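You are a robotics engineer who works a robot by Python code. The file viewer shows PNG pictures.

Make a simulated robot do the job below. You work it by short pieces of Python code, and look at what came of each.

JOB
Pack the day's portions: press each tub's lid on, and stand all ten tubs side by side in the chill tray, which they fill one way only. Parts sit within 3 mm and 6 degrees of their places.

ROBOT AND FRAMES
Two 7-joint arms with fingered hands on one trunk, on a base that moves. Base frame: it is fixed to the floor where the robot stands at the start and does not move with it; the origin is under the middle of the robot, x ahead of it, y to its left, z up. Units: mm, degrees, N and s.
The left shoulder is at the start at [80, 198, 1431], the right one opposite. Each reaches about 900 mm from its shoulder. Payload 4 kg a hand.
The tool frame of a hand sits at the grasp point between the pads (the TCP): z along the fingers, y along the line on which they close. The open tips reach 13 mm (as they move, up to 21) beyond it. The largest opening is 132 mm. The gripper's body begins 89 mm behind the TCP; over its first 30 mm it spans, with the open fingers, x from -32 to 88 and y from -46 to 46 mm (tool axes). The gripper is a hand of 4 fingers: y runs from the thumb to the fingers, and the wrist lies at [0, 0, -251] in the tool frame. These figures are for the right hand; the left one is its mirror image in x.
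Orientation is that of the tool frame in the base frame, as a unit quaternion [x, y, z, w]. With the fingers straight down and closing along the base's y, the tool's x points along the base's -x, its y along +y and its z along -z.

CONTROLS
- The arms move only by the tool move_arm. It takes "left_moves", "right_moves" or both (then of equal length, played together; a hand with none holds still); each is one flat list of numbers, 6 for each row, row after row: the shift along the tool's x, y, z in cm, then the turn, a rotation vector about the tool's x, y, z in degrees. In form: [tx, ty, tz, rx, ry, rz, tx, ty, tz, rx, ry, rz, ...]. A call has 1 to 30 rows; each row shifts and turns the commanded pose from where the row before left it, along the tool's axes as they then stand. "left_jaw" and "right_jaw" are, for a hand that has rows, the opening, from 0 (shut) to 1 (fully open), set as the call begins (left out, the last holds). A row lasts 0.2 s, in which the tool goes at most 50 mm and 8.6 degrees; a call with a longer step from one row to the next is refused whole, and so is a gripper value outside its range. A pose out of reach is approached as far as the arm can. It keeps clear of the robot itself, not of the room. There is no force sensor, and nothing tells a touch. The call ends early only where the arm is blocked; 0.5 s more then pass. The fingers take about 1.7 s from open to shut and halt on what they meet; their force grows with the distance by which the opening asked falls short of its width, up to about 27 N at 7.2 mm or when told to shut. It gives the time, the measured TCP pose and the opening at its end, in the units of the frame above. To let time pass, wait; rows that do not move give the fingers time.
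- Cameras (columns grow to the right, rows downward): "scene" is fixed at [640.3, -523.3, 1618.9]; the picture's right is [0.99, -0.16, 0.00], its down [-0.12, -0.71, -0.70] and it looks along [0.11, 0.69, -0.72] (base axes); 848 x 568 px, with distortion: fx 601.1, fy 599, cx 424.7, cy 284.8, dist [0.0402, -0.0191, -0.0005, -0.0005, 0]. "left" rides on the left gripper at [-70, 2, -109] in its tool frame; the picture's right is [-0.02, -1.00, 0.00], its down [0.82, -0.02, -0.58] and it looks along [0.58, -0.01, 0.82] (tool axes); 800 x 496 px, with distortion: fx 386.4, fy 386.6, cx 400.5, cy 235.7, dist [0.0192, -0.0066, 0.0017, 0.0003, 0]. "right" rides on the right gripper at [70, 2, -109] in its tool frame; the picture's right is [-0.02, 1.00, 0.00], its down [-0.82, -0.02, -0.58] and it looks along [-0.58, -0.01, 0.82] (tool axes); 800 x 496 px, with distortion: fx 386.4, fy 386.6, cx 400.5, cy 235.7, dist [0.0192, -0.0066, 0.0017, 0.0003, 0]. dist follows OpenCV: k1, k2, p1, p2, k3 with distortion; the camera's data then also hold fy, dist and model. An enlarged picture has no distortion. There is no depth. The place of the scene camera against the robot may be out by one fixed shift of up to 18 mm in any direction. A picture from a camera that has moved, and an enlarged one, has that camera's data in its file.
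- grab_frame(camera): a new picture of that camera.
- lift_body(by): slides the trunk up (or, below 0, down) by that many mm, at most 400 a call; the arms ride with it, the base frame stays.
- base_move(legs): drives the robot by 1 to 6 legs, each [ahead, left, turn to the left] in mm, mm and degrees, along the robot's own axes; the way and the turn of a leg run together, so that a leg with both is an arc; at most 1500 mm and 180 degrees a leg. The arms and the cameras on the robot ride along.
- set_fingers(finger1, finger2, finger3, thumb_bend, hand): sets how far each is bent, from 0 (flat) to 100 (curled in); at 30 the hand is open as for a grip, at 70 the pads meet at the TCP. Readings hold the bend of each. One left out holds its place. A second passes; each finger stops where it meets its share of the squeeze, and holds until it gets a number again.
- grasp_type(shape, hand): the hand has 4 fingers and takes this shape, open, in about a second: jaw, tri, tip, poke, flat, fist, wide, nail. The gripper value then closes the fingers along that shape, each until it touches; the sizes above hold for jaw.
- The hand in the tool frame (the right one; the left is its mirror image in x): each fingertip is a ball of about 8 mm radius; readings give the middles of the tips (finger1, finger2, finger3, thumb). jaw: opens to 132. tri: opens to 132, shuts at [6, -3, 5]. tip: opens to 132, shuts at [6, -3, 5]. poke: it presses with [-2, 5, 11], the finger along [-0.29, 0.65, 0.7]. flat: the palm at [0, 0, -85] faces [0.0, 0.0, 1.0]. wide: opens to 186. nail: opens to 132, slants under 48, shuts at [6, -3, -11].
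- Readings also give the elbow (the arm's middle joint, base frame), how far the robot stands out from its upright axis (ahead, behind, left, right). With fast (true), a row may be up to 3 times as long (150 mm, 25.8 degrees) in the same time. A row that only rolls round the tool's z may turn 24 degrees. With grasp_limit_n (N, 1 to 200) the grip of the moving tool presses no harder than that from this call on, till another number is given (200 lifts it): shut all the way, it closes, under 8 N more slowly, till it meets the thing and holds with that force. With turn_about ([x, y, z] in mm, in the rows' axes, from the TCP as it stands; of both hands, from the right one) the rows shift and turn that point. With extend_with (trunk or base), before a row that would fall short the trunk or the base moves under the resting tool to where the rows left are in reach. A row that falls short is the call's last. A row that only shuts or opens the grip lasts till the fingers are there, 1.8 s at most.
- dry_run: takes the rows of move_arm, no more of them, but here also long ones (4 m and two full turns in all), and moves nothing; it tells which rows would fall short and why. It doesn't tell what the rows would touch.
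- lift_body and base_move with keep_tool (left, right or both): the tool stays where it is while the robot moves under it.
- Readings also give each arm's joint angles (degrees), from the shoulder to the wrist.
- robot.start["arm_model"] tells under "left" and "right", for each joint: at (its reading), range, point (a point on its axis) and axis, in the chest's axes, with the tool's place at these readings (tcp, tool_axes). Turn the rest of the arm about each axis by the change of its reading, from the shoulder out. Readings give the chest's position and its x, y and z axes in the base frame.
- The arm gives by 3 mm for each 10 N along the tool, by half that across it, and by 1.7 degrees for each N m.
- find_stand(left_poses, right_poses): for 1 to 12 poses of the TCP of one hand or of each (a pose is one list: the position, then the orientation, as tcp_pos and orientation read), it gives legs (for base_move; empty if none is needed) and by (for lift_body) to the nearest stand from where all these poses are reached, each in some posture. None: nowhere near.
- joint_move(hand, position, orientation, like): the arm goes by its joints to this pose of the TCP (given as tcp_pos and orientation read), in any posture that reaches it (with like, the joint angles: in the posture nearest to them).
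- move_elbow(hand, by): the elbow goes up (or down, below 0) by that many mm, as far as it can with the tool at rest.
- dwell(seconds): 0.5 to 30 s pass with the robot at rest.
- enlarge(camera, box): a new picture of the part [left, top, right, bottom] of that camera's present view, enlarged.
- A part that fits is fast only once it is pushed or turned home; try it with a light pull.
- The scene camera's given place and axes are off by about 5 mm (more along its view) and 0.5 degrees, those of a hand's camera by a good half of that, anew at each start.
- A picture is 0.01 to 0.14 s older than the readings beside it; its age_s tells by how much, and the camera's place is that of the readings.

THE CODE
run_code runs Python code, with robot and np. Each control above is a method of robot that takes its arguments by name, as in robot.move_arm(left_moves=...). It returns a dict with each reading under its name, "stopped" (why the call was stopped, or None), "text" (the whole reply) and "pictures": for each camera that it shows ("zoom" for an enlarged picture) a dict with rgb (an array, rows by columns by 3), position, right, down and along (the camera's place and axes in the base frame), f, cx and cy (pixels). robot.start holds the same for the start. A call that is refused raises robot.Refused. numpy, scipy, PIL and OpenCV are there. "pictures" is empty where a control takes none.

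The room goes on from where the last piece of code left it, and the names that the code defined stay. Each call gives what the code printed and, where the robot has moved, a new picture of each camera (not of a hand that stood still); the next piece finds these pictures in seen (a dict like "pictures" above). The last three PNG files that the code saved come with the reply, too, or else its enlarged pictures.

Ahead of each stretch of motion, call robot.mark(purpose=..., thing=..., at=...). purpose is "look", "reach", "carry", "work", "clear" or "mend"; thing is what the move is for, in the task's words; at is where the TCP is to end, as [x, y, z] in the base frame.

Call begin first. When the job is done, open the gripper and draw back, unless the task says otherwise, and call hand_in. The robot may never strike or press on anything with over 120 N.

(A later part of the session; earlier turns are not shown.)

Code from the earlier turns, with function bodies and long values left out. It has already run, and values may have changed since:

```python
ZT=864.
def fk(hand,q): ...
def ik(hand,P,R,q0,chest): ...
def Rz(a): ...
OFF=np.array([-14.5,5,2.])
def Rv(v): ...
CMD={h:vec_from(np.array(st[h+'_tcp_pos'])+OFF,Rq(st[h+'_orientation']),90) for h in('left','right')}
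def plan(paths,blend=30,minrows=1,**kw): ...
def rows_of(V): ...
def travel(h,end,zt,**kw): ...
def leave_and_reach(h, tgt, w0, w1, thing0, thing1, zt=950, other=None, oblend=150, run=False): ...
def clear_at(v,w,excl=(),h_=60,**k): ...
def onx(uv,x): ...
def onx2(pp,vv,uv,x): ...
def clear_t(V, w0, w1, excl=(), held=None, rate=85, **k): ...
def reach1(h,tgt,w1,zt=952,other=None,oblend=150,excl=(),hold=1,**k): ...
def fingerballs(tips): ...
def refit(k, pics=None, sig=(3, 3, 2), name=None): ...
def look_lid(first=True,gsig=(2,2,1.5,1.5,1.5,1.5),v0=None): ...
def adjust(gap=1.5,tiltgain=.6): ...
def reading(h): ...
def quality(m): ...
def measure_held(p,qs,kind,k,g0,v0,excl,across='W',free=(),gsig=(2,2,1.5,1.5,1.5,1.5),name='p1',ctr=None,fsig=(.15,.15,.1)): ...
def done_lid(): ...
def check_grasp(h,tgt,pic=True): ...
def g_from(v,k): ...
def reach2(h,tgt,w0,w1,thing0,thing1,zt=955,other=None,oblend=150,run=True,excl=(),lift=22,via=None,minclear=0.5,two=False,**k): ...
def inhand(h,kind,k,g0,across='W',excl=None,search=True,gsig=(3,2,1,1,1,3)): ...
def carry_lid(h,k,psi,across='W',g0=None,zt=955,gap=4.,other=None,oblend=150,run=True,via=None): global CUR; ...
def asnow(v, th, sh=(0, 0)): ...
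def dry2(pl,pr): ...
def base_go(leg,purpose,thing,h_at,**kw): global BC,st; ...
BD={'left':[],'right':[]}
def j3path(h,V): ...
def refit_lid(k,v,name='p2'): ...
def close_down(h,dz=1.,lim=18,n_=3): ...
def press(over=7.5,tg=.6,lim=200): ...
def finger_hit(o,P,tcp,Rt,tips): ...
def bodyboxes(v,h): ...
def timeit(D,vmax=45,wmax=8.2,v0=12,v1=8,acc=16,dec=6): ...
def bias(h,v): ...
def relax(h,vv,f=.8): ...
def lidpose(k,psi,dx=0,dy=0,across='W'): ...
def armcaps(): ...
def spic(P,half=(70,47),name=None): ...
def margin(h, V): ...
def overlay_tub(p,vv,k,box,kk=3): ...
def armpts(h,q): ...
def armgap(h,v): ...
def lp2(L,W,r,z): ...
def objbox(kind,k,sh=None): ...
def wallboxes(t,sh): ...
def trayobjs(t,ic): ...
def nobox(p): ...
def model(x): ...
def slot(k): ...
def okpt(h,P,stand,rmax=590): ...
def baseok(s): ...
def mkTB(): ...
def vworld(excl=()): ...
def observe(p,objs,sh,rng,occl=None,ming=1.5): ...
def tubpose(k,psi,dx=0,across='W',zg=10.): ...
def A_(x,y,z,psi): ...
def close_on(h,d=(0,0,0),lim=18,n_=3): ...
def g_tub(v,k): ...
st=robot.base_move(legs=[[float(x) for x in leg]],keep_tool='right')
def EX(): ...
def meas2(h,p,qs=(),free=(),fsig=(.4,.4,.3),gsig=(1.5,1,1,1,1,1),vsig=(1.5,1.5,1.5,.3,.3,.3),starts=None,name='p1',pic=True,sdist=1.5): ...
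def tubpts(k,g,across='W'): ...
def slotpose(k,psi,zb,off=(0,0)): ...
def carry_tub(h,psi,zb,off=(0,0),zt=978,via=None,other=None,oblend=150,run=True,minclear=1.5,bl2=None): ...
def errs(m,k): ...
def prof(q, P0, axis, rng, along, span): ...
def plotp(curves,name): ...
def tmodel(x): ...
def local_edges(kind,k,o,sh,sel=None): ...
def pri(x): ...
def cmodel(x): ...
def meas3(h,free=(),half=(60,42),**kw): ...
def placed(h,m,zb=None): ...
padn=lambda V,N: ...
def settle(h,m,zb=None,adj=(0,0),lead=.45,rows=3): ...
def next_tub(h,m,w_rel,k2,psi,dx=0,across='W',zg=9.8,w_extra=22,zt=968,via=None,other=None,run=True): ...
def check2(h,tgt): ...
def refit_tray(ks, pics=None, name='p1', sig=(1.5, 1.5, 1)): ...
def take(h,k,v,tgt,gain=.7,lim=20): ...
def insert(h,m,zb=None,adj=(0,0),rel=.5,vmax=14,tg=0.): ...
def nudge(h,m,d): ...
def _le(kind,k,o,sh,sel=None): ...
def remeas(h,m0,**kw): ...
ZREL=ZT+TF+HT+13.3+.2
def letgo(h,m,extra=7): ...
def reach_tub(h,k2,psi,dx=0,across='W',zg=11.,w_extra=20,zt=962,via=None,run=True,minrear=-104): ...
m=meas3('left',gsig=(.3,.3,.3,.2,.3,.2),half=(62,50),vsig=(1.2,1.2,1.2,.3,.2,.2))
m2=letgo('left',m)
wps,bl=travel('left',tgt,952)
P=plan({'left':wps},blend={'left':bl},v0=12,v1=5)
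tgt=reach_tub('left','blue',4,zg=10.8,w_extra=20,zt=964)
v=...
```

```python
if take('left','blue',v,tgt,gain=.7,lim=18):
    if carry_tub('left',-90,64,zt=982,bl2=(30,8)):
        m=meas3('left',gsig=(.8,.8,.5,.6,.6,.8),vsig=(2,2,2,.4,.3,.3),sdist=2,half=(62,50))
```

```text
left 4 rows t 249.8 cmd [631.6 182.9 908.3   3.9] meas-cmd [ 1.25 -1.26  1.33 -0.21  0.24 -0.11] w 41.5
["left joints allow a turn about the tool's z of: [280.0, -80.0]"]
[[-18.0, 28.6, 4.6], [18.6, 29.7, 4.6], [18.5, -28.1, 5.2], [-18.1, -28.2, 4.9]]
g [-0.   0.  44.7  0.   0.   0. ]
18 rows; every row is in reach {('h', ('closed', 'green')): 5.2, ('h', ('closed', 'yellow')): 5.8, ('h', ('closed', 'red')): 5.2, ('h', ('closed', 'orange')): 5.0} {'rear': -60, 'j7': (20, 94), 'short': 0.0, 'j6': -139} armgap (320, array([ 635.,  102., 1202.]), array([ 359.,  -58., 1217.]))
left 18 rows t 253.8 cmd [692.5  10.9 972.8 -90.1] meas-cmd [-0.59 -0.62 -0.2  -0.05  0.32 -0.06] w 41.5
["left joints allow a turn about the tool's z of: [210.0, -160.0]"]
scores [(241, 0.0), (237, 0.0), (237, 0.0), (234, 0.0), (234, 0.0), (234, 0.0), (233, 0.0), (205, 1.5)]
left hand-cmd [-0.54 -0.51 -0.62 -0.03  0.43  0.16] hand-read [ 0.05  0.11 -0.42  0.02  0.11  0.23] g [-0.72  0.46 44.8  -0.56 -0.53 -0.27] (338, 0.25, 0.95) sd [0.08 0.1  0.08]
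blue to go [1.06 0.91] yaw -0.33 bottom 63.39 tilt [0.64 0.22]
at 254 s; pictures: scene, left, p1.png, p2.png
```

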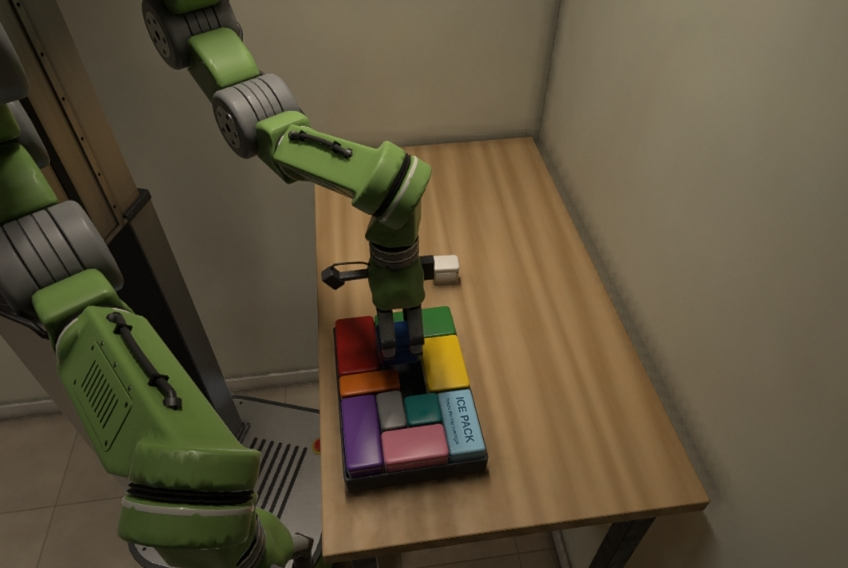

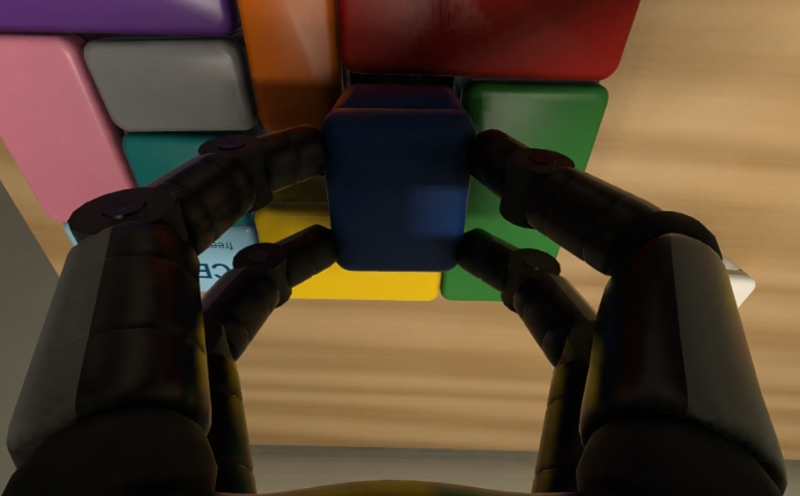

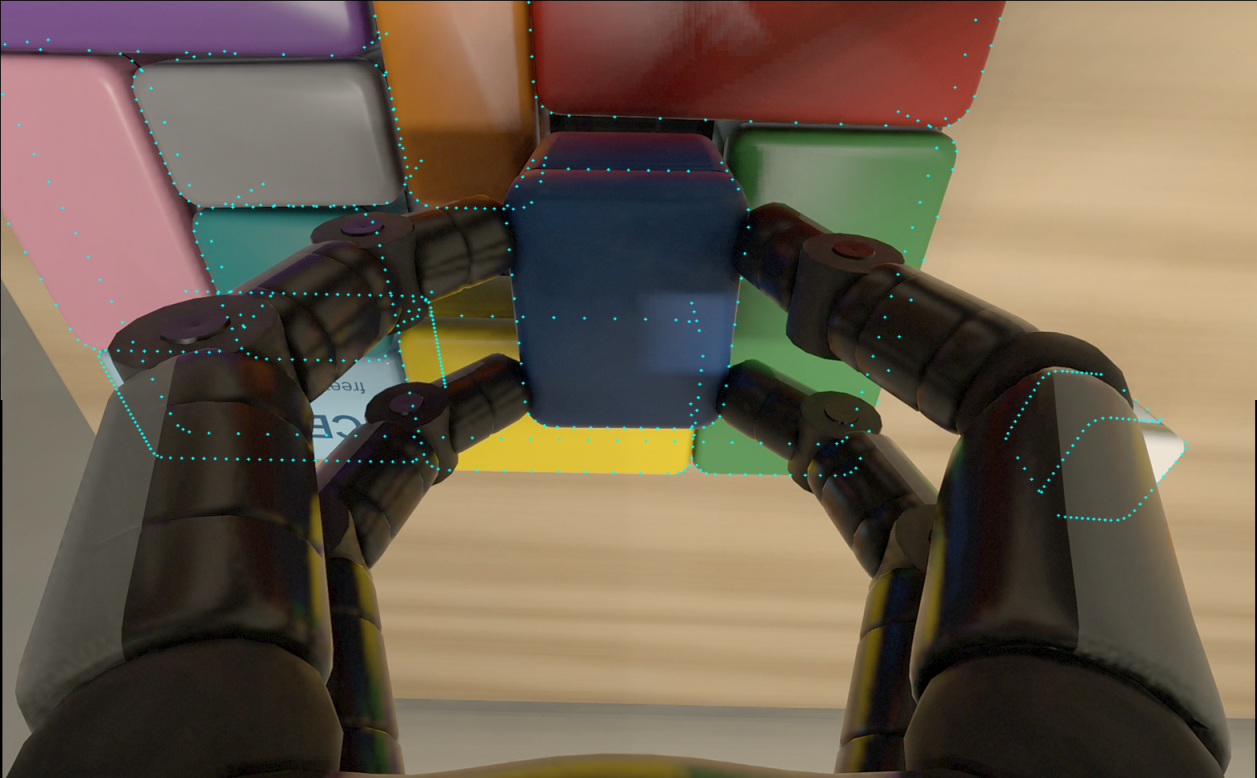

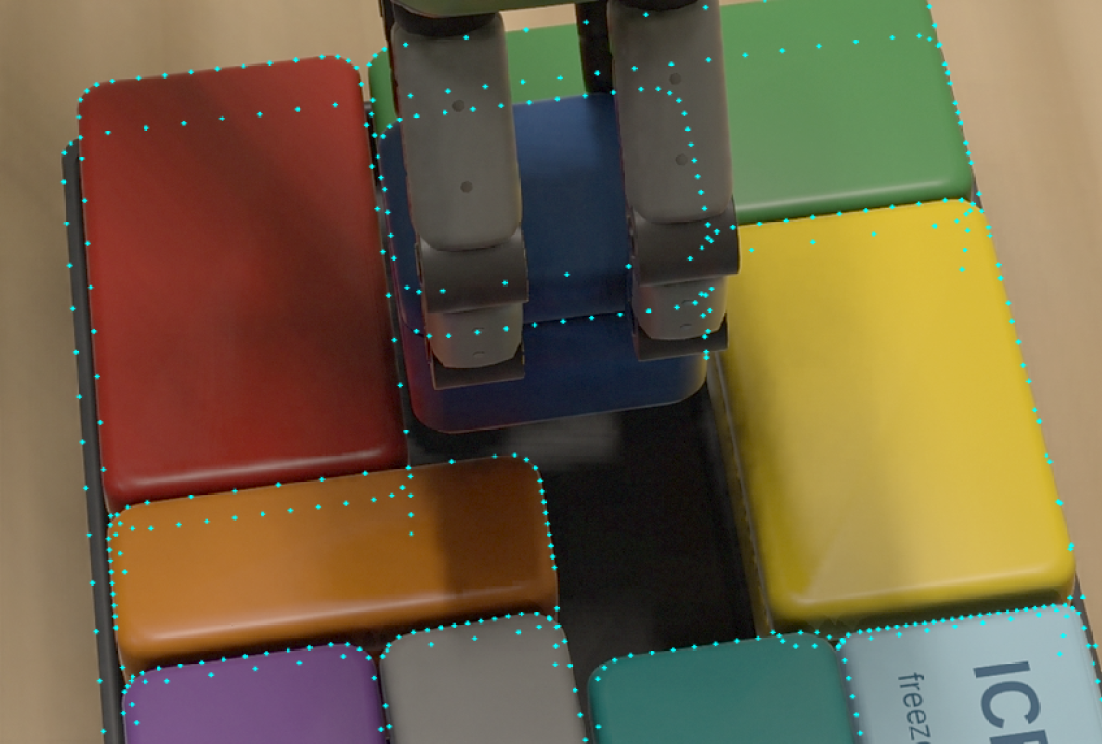

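```python
insert('left',m,adj=(-.2,.2),zb=ZREL-.3-m['g'][2]-ZT,rel=.85)
m=meas3('left',gsig=(.3,.3,.3,.2,.3,.2),half=(62,50),vsig=(1.2,1.2,1.2,.3,.2,.2)); print('TCP z',m['vv'][2].round(1),ZREL)
```

```text
move [  0.63   0.49 -35.82  -0.33   0.     0.  ] {('f', ('closed', 'green')): -0.3, ('f', ('closed', 'orange')): 0.1, ('h', ('closed', 'green')): 1.9, ('h', ('closed', 'yellow')): 2.8, ('h', ('closed', 'red')): 2.2, ('h', ('closed', 'orange')): 2.1}
left 6 rows t 255.5 cmd [693.1  11.4 937.  -90.4] meas-cmd [-1.02 -2.21  1.62 -0.29  0.21  0.05] w 41.5
["left joints allow a turn about the tool's z of: [190.0, -170.0]"]
scores [(213, 0.0), (213, 0.0), (211, 0.5), (211, 0.6), (210, 0.5), (210, 0.5), (199, 1.0), (185, 2.2)]
left hand-cmd [ 0.08 -0.65  0.41 -0.18  0.43  0.15] hand-read [ 1.1   1.56 -1.21  0.11  0.23  0.1 ] g [-1.19  0.45 44.31 -0.54 -0.27 -0.22] (323, 0.3, 0.93) sd [0.05 0.06 0.05]
blue to go [0.28 0.54] yaw 0.21 bottom 29.08 tilt [0.38 0.2 ]
TCP z 937.4 937.0885037906296
at 255 s; pictures: scene, left, p1.png, p2.png
```

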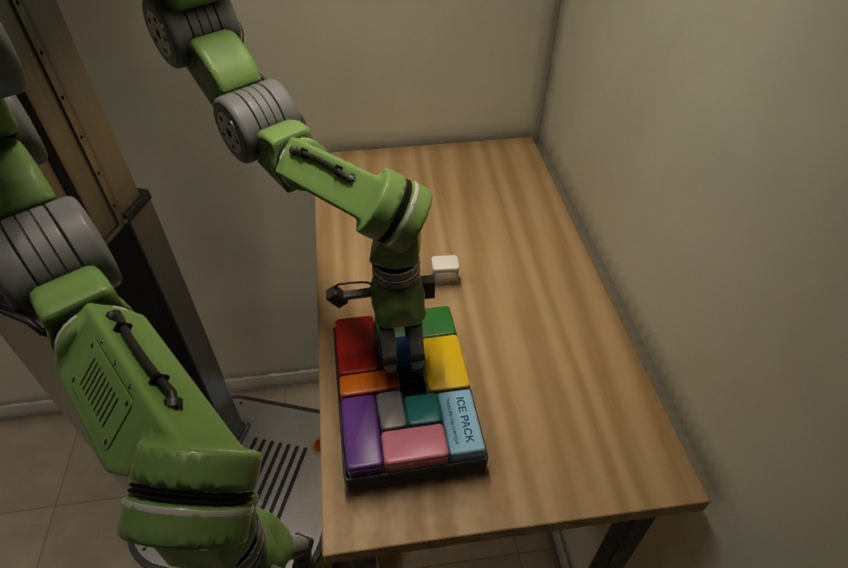

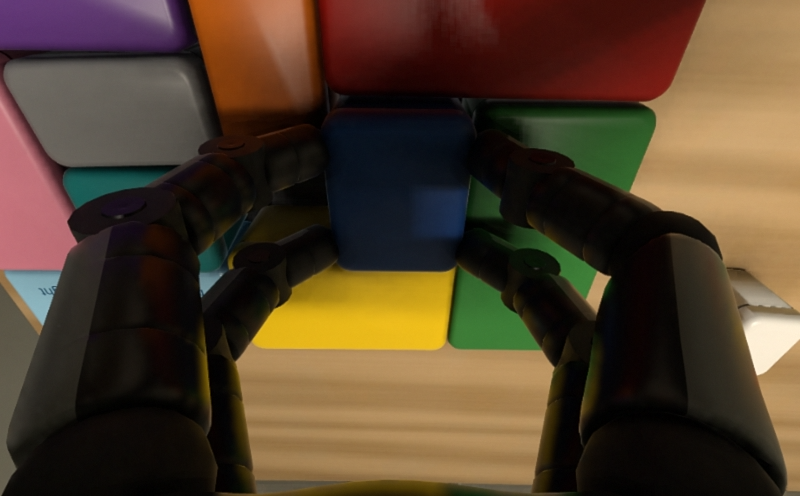

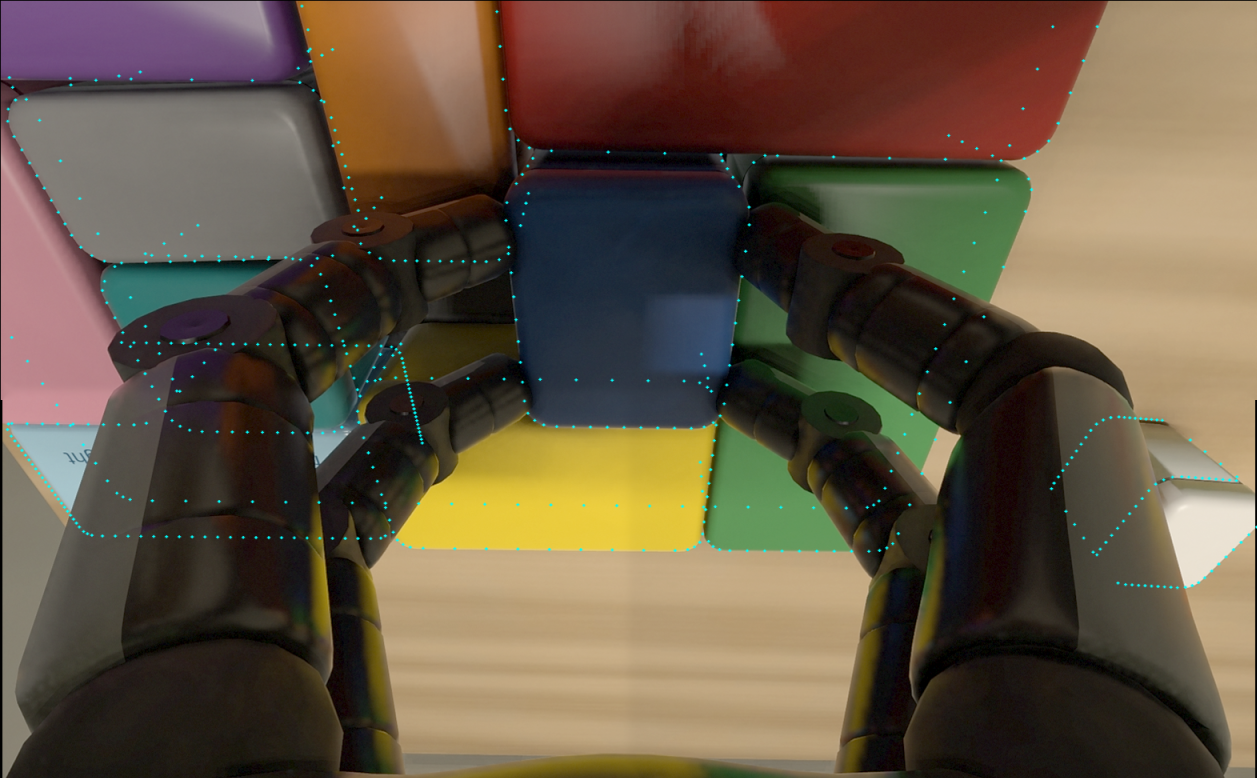

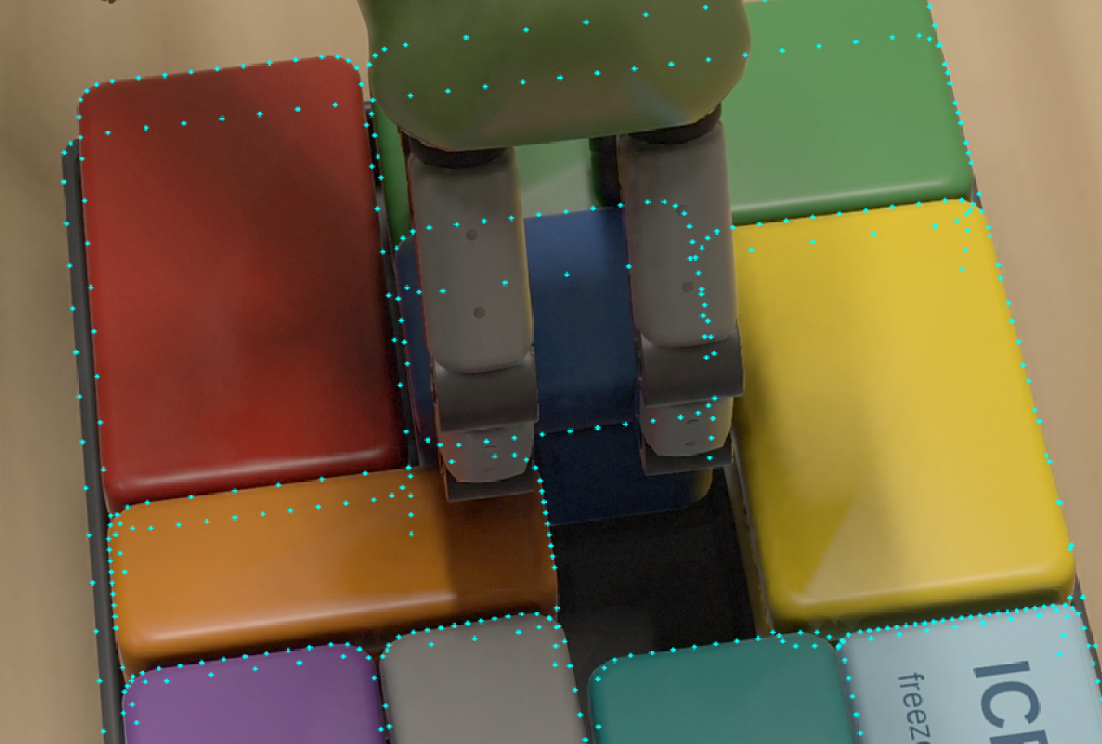

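```python
m2=letgo('left',m); BD['left'].append((CMD['left'].copy(),m2['vv']-CMD['left'])); f=m2['free']['blue']
if np.hypot(*f[:2])<2 and abs(f[2])<4:
    tgt=reach_tub('left','white',-95,zg=10.8,w_extra=22,zt=964,minrear=-108)
    if tgt is not None: v=check2('left',tgt); qs=refit_tray(['orange','red','green','yellow','teal','gray','blue'])
```

```text
t 256.7 w 51.9 [[-17.7, 34.2, 5.2], [17.7, 33.5, 5.3], [18.1, -33.7, 4.7], [-18.3, -34.3, 4.9]] None
scores [(209, 0.0), (206, 0.4), (206, 0.5), (198, 1.3), (197, 1.4), (194, 1.8), (189, 2.3), (177, 1.2)]
left hand-cmd [-0.24  0.09  0.23 -0.19  0.4   0.15] hand-read [ 1.68  0.9  -0.39  0.1   0.2   0.1 ] g [0. 0. 0. 0. 0. 0.] (318, 0.28, 0.94) sd [0.05 0.07 0.06]
    blue [1.2  0.34 0.23] [0.09 0.08 0.21]
11 rows every row is in reach {} {'rear': -63, 'j7': (-25, 12), 'short': 0.0, 'j6': -136} first rise [ 1.   1.8 18.1 -0.  -0.  -0. ]
left 11 rows t 259.4 cmd [797.1 208.  908.7 -94.6] meas-cmd [-0.19 -0.88  0.64  0.15  0.32 -0.07] w 56.3
["left joints allow a turn about the tool's z of: [150.0, -210.0]"]
scores [(15, 0.0), (15, 0.0), (15, 1.4), (15, 0.0), (15, 0.0), (15, 0.0), (10, 0.7), (4, 4.4)]
left hand-cmd [ 1.12 -0.33  0.68 -0.09  0.14  0.23] hand-read [ 1.3   0.56  0.04 -0.24 -0.18  0.29] g [0. 0. 0. 0. 0. 0.] (69, 0.25, 0.97) sd [0.24 0.09 0.29]
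off target [ 1.2 -0.3  0.7 -0.1  0.   0.2]
(376, 0.23, 0.97)
orange moved [0.17 0.02 0.04] sd [0.04 0.07 0.17] off slot [0.25 0.58 0.29]
red moved [-0.03  0.09 -0.04] sd [0.05 0.09 0.1 ] off slot [ 0.29 -0.68 -0.31]
green moved [ 0.03 -0.06 -0.24] sd [0.08 0.08 0.13] off slot [ 0.29 -0.04  0.17]
yellow moved [ 0.01 -0.01 -0.04] sd [0.07 0.08 0.15] off slot [0.65 0.9  0.07]
teal moved [ 0.01 -0.01 -0.01] sd [0.05 0.06 0.21] off slot [ 2.16 -0.1  -0.04]
gray moved [ 0.    0.   -0.01] sd [0.05 0.06 0.18] off slot [ 0.75 -0.22  2.38]
blue moved [-0.24  0.23  0.12] sd [0.05 0.07 0.2 ] off slot [0.96 0.56 0.35]
at 259 s; pictures: scene, left, p2.png, p3.png, p1.png
```

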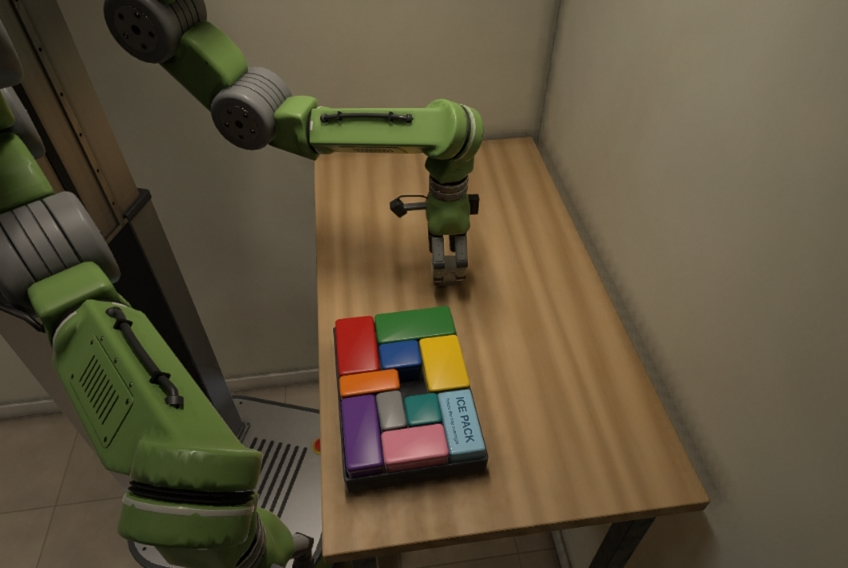

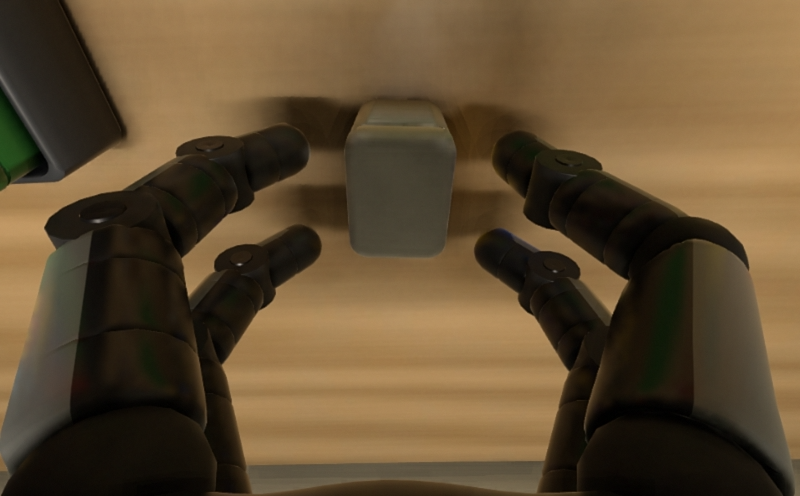

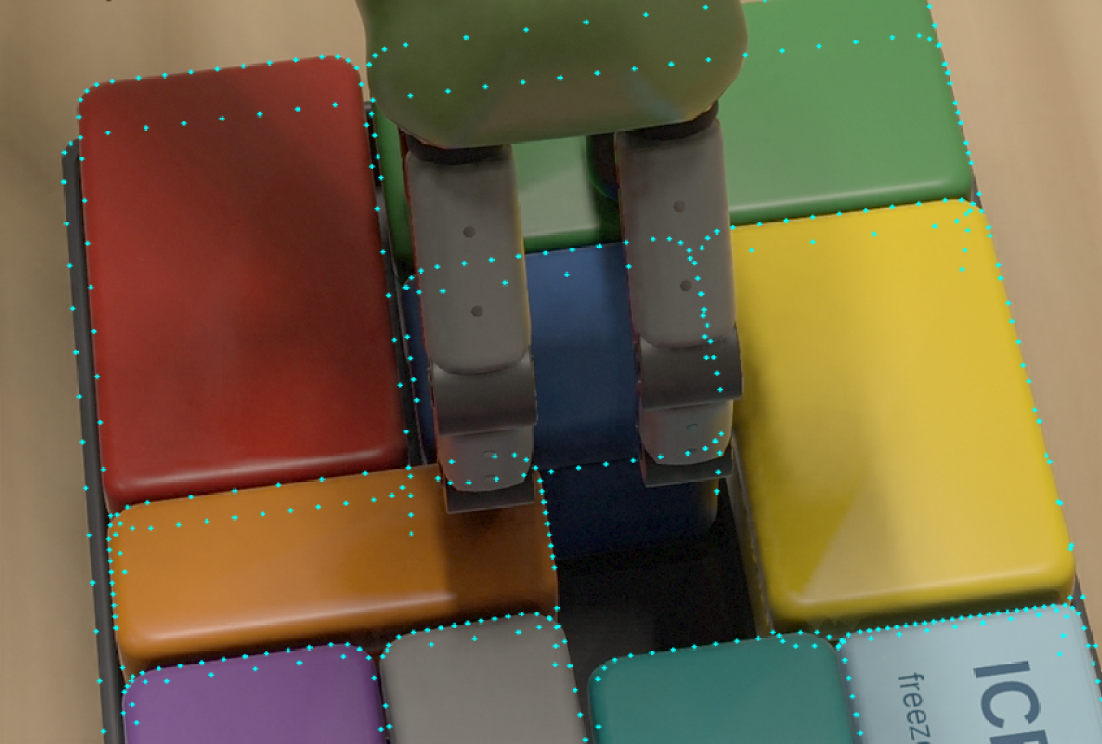

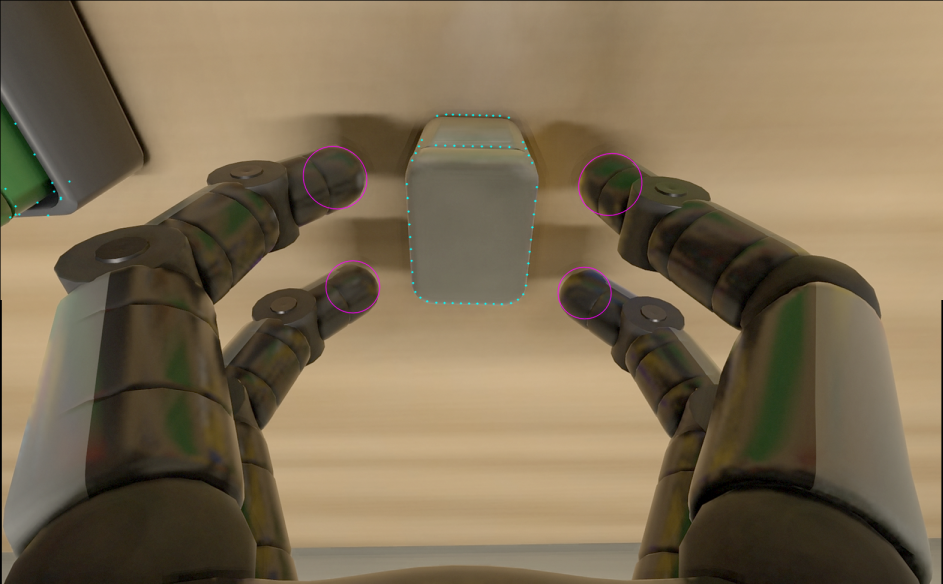

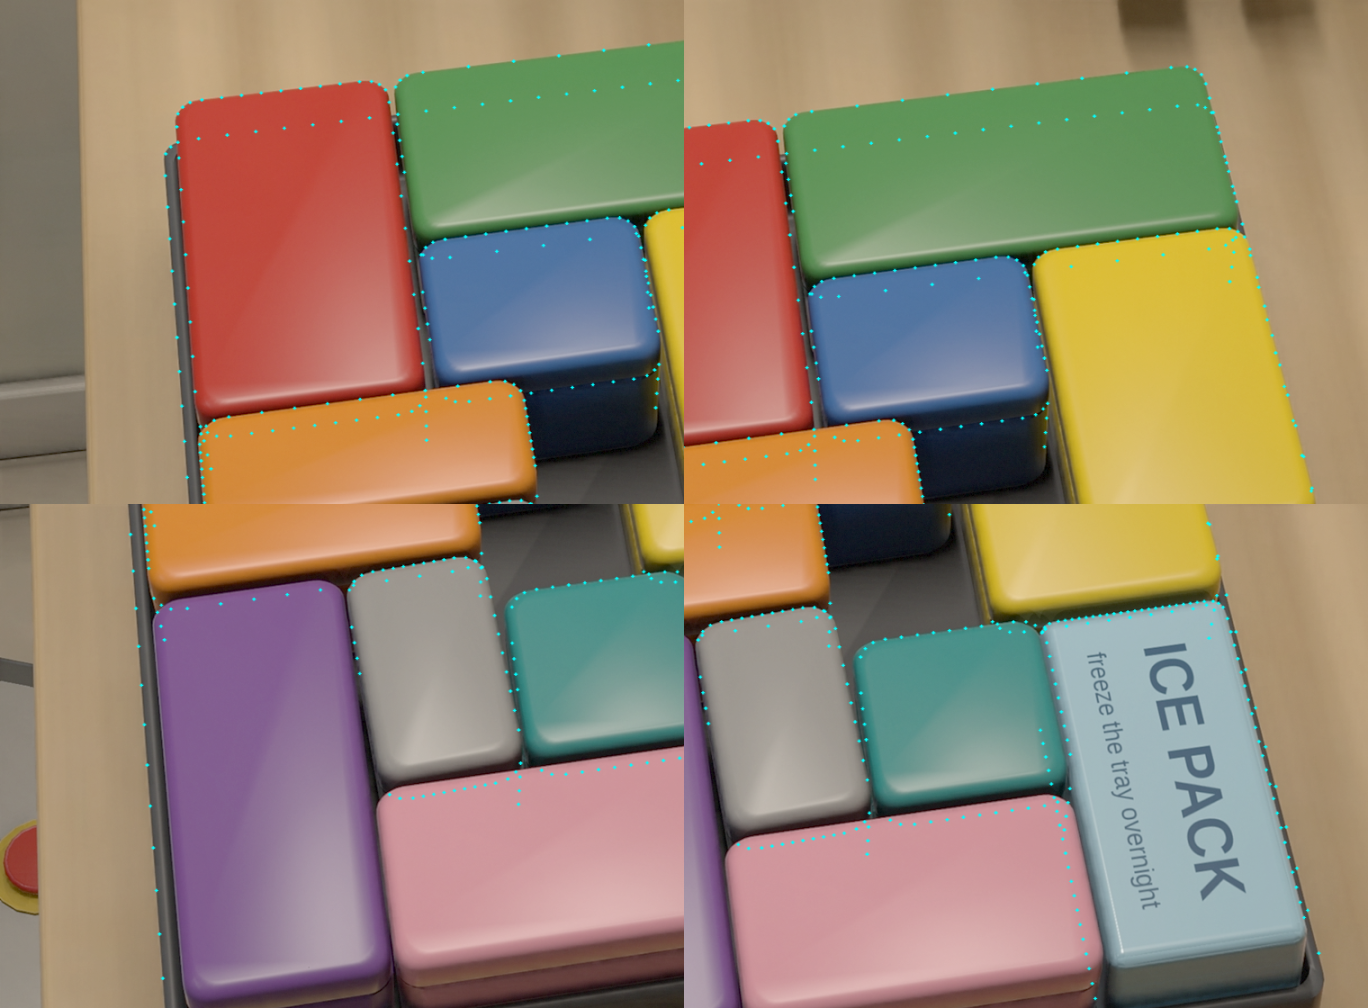

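```python
if take('left','white',v+[-.3,0,0,0,0,0],tgt,gain=.7,lim=18):
    if carry_tub('left',-180,64,zt=982,bl2=(30,8)):
        m=meas3('left',gsig=(.8,.8,.5,.6,.6,.8),vsig=(2,2,2,.4,.3,.3),sdist=2,half=(62,50))
```

```text
left 4 rows t 261.1 cmd [796.5 208.2 908.2 -94.6] meas-cmd [-0.07 -1.32  1.24  0.15  0.32 -0.18] w 30.5
["left joints allow a turn about the tool's z of: [150.0, -210.0]"]
[[-18.3, 23.0, 4.4], [17.1, 22.4, 5.4], [18.3, -22.7, 4.3], [-18.0, -21.2, 4.6]]
g [ 0.   0.  44.7  0.   0.   0. ]
17 rows; every row is in reach {('h', ('closed', 'blue')): 5.8, ('h', ('closed', 'gray')): 5.7, ('h', ('closed', 'yellow')): 5.8, ('h', ('closed', 'teal')): 5.4, ('h', ('closed', 'orange')): 5.3} {'rear': -64, 'j7': (-70, -21), 'short': 0.0, 'j6': -138} armgap (307, array([ 704.,  -36., 1224.]), array([ 439., -190., 1236.]))
left 17 rows t 265.4 cmd [ 704.4  -37.1  972.8 -180. ] meas-cmd [-3.48 -0.34  2.57  0.04  0.2  -0.02] w 30.5
["left joints allow a turn about the tool's z of: [110.0, -260.0]"]
scores [(260, 0.0), (251, 0.4), (229, 0.7), (229, 0.5), (228, 0.5), (227, 0.9), (211, 1.9), (204, 3.1)]
left hand-cmd [-1.81  0.85  0.84 -0.07  0.19 -0.33] hand-read [ 1.67  1.19 -1.73 -0.11 -0.01 -0.31] g [ 0.92 -0.22 44.23  0.04 -0.3  -0.62] (385, 0.31, 0.94) sd [0.06 0.08 0.08]
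white to go [0.99 0.18] yaw -0.65 bottom 65.44 tilt [-0.43 -0.37]
at 265 s; pictures: scene, left, p1.png, p2.png
```

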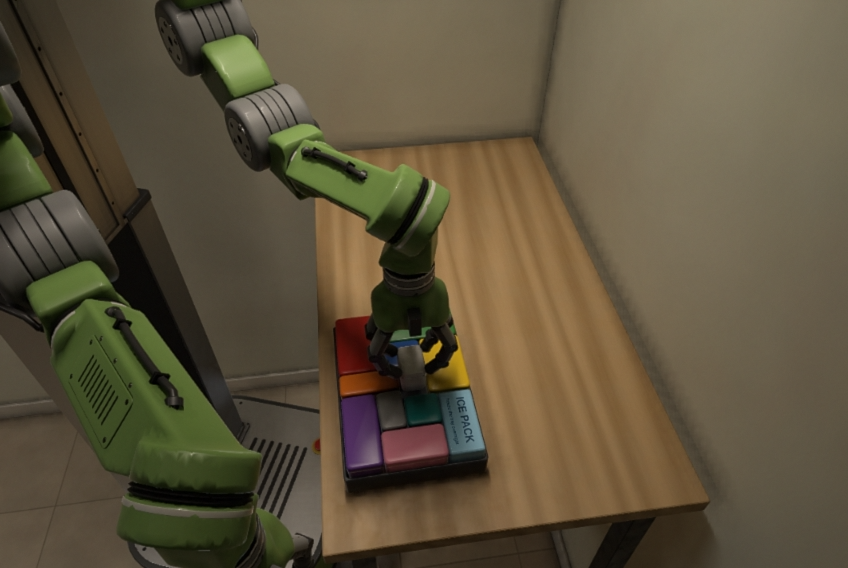

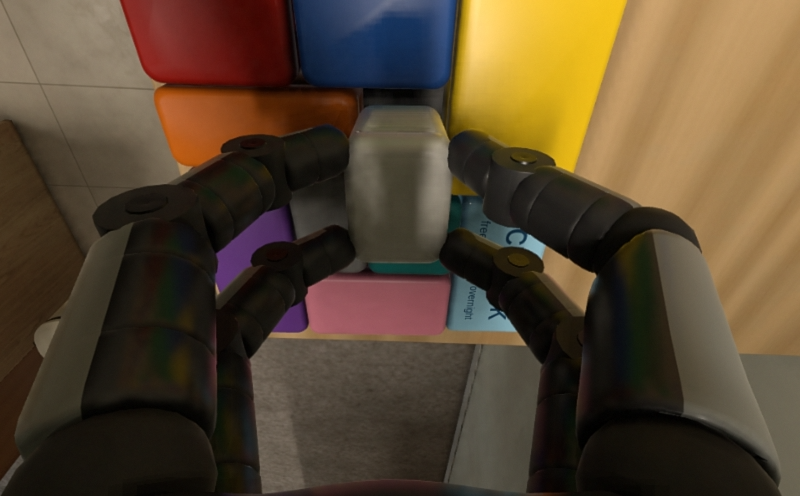

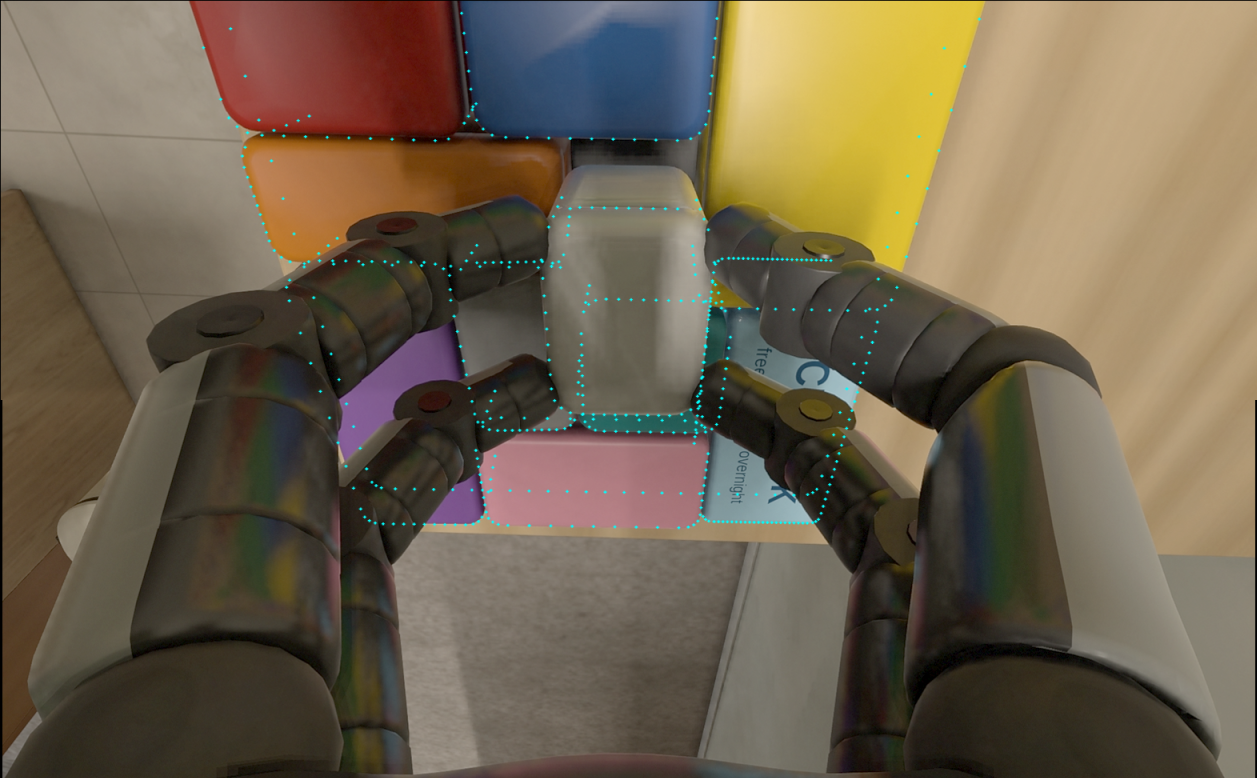

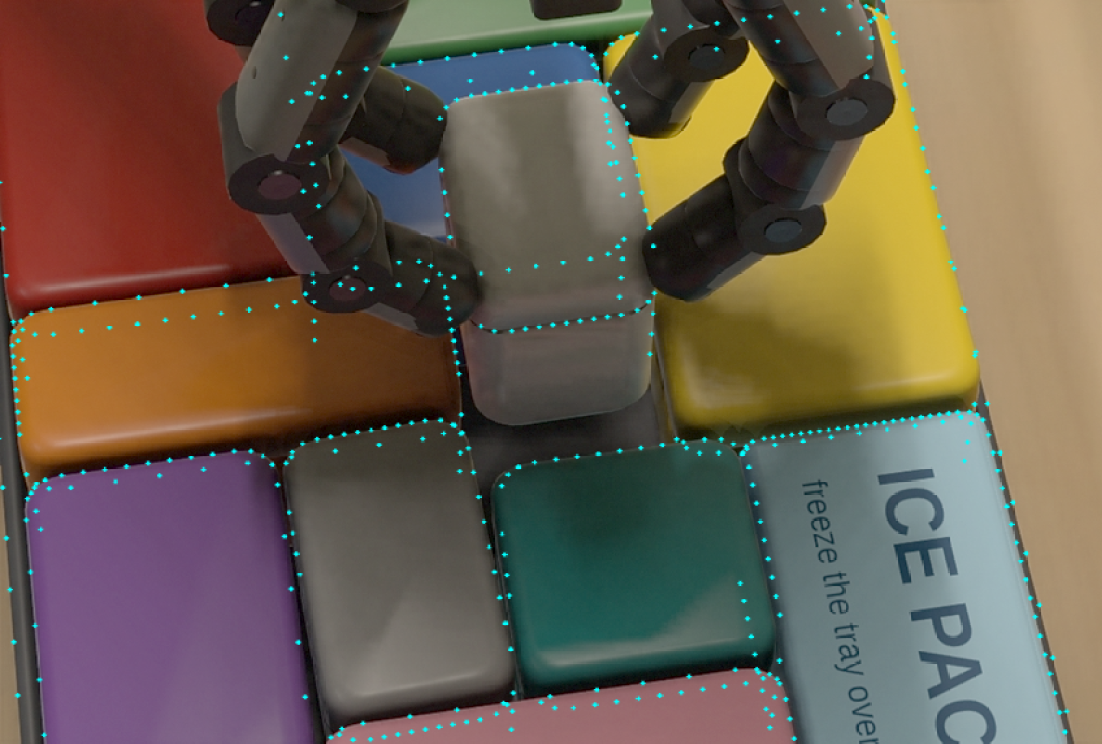

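```python
insert('left',m,adj=(.4,.2),zb=ZREL-.4-m['g'][2]-ZT,rel=.85)
m=meas3('left',gsig=(.3,.3,.3,.2,.3,.2),half=(62,50),vsig=(1.2,1.2,1.2,.3,.2,.2)); print('TCP z',m['vv'][2].round(1),ZREL)
```

```text
move [  0.11   0.93 -36.15  -0.65   0.     0.  ] {('f', ('closed', 'blue')): 1.9, ('f', ('closed', 'gray')): -0.9, ('f', ('closed', 'yellow')): 0.3, ('f', ('closed', 'teal')): 3.3, ('f', ('closed', 'orange')): 0.2, ('h', ('closed', 'blue')): 3.0, ('h', ('closed', 'gray')): 3.2, ('h', ('closed', 'yellow')): 2.9, ('h', ('closed', 'teal')): 2.7, ('h', ('closed', 'orange')): 2.5}
left 6 rows t 267.1 cmd [ 704.5  -36.1  936.7 -180.7] meas-cmd [-2.29 -1.07 -0.18  0.04  0.2  -0.02] w 30.5
["left joints allow a turn about the tool's z of: [100.0, -260.0]"]
scores [(255, 0.0), (255, 0.1), (249, 0.3), (245, 0.4), (229, 0.3), (209, 1.4), (208, 0.5), (188, 1.9)]
left hand-cmd [-1.54  1.29  0.68  0.04  0.25 -0.17] hand-read [ 0.75  2.35  0.85 -0.01  0.05 -0.15] g [ 0.71 -0.12 43.92  0.08 -0.14 -0.69] (395, 0.34, 0.91) sd [0.04 0.06 0.06]
white to go [ 0.85 -1.45] yaw -0.18 bottom 29.43 tilt [-0.31 -0.27]
TCP z 937.4 937.0885037906296
at 267 s; pictures: scene, left, p1.png, p2.png
```

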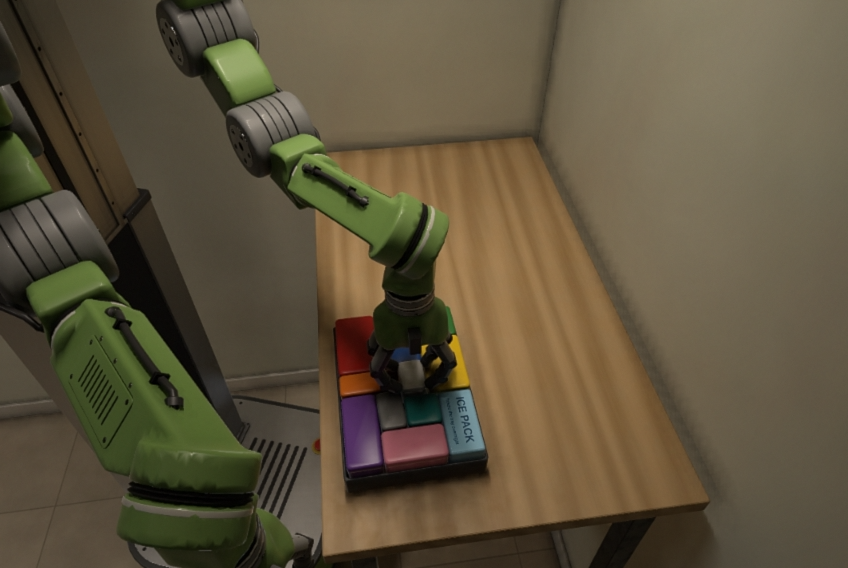

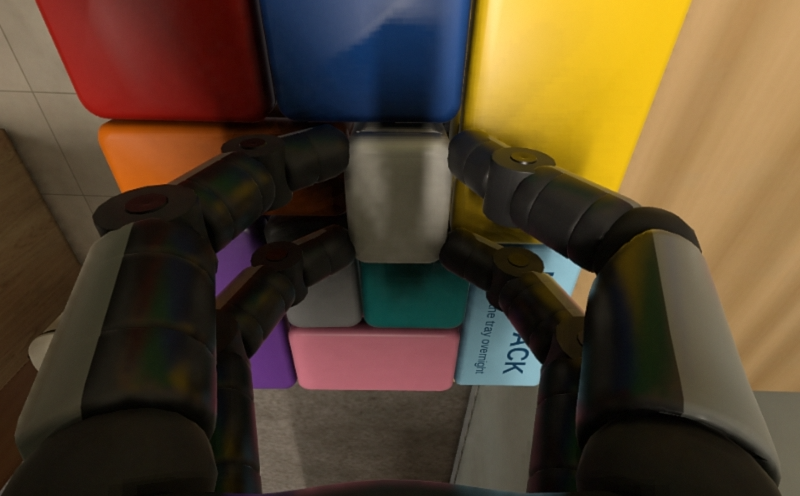

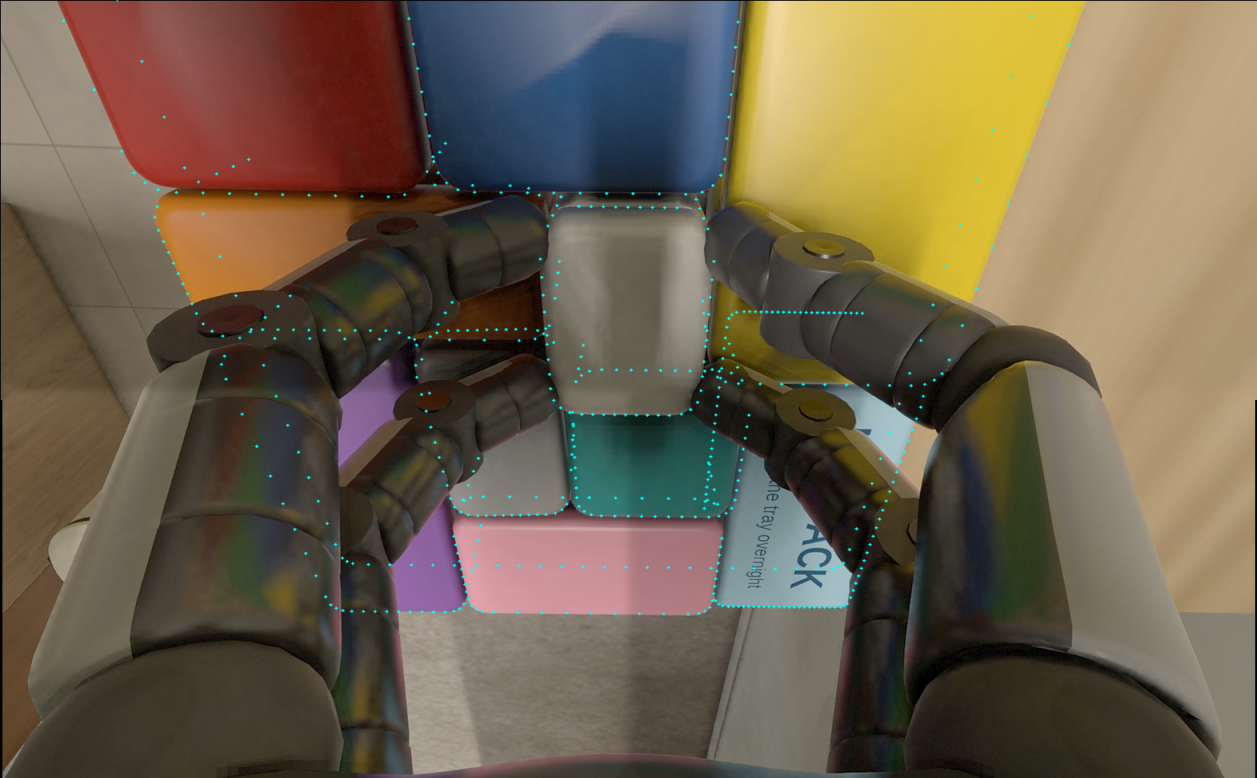

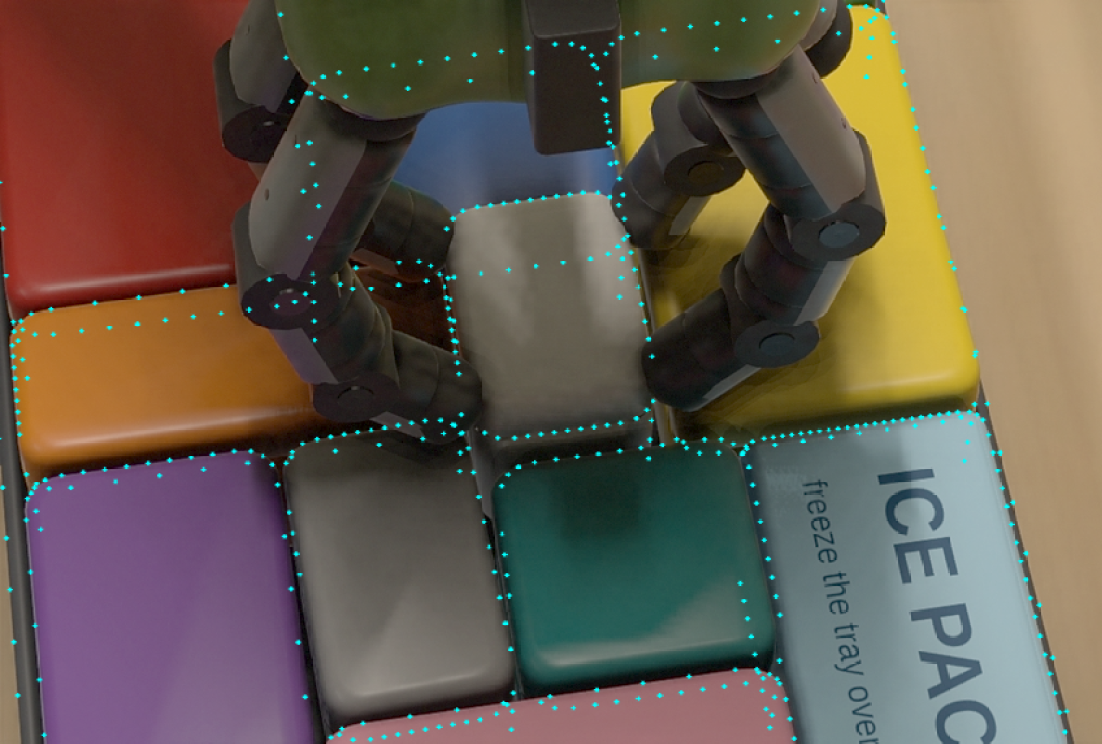

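```python
nudge('left',m,(.8,-.9,0)); m2=letgo('left',m)
```

```text
left 1 rows t 267.8 cmd [ 705.3  -37.   936.7 -180.7] meas-cmd [-1.09  1.23  0.22  0.04  0.2  -0.02] w 30.5
["left joints allow a turn about the tool's z of: [100.0, -260.0]"]
t 269.1 w 40.4 [[-17.5, 27.6, 5.5], [17.7, 27.6, 5.4], [18.2, -28.4, 5.1], [-18.0, -28.1, 5.6]] None
scores [(262, 0.0), (262, 0.0), (261, 0.0), (261, 0.0), (261, 0.0), (261, 0.0), (260, 0.1), (232, 1.3)]
left hand-cmd [-1.05  1.67  0.54  0.08  0.28 -0.27] hand-read [ 0.04  0.44  0.11  0.03  0.08 -0.25] g [0. 0. 0. 0. 0. 0.] (405, 0.32, 0.94) sd [0.04 0.05 0.06]
    white [0.14 1.45 0.26] [0.05 0.07 0.24]
at 269 s; pictures: scene, left, p1.png, p2.png
```

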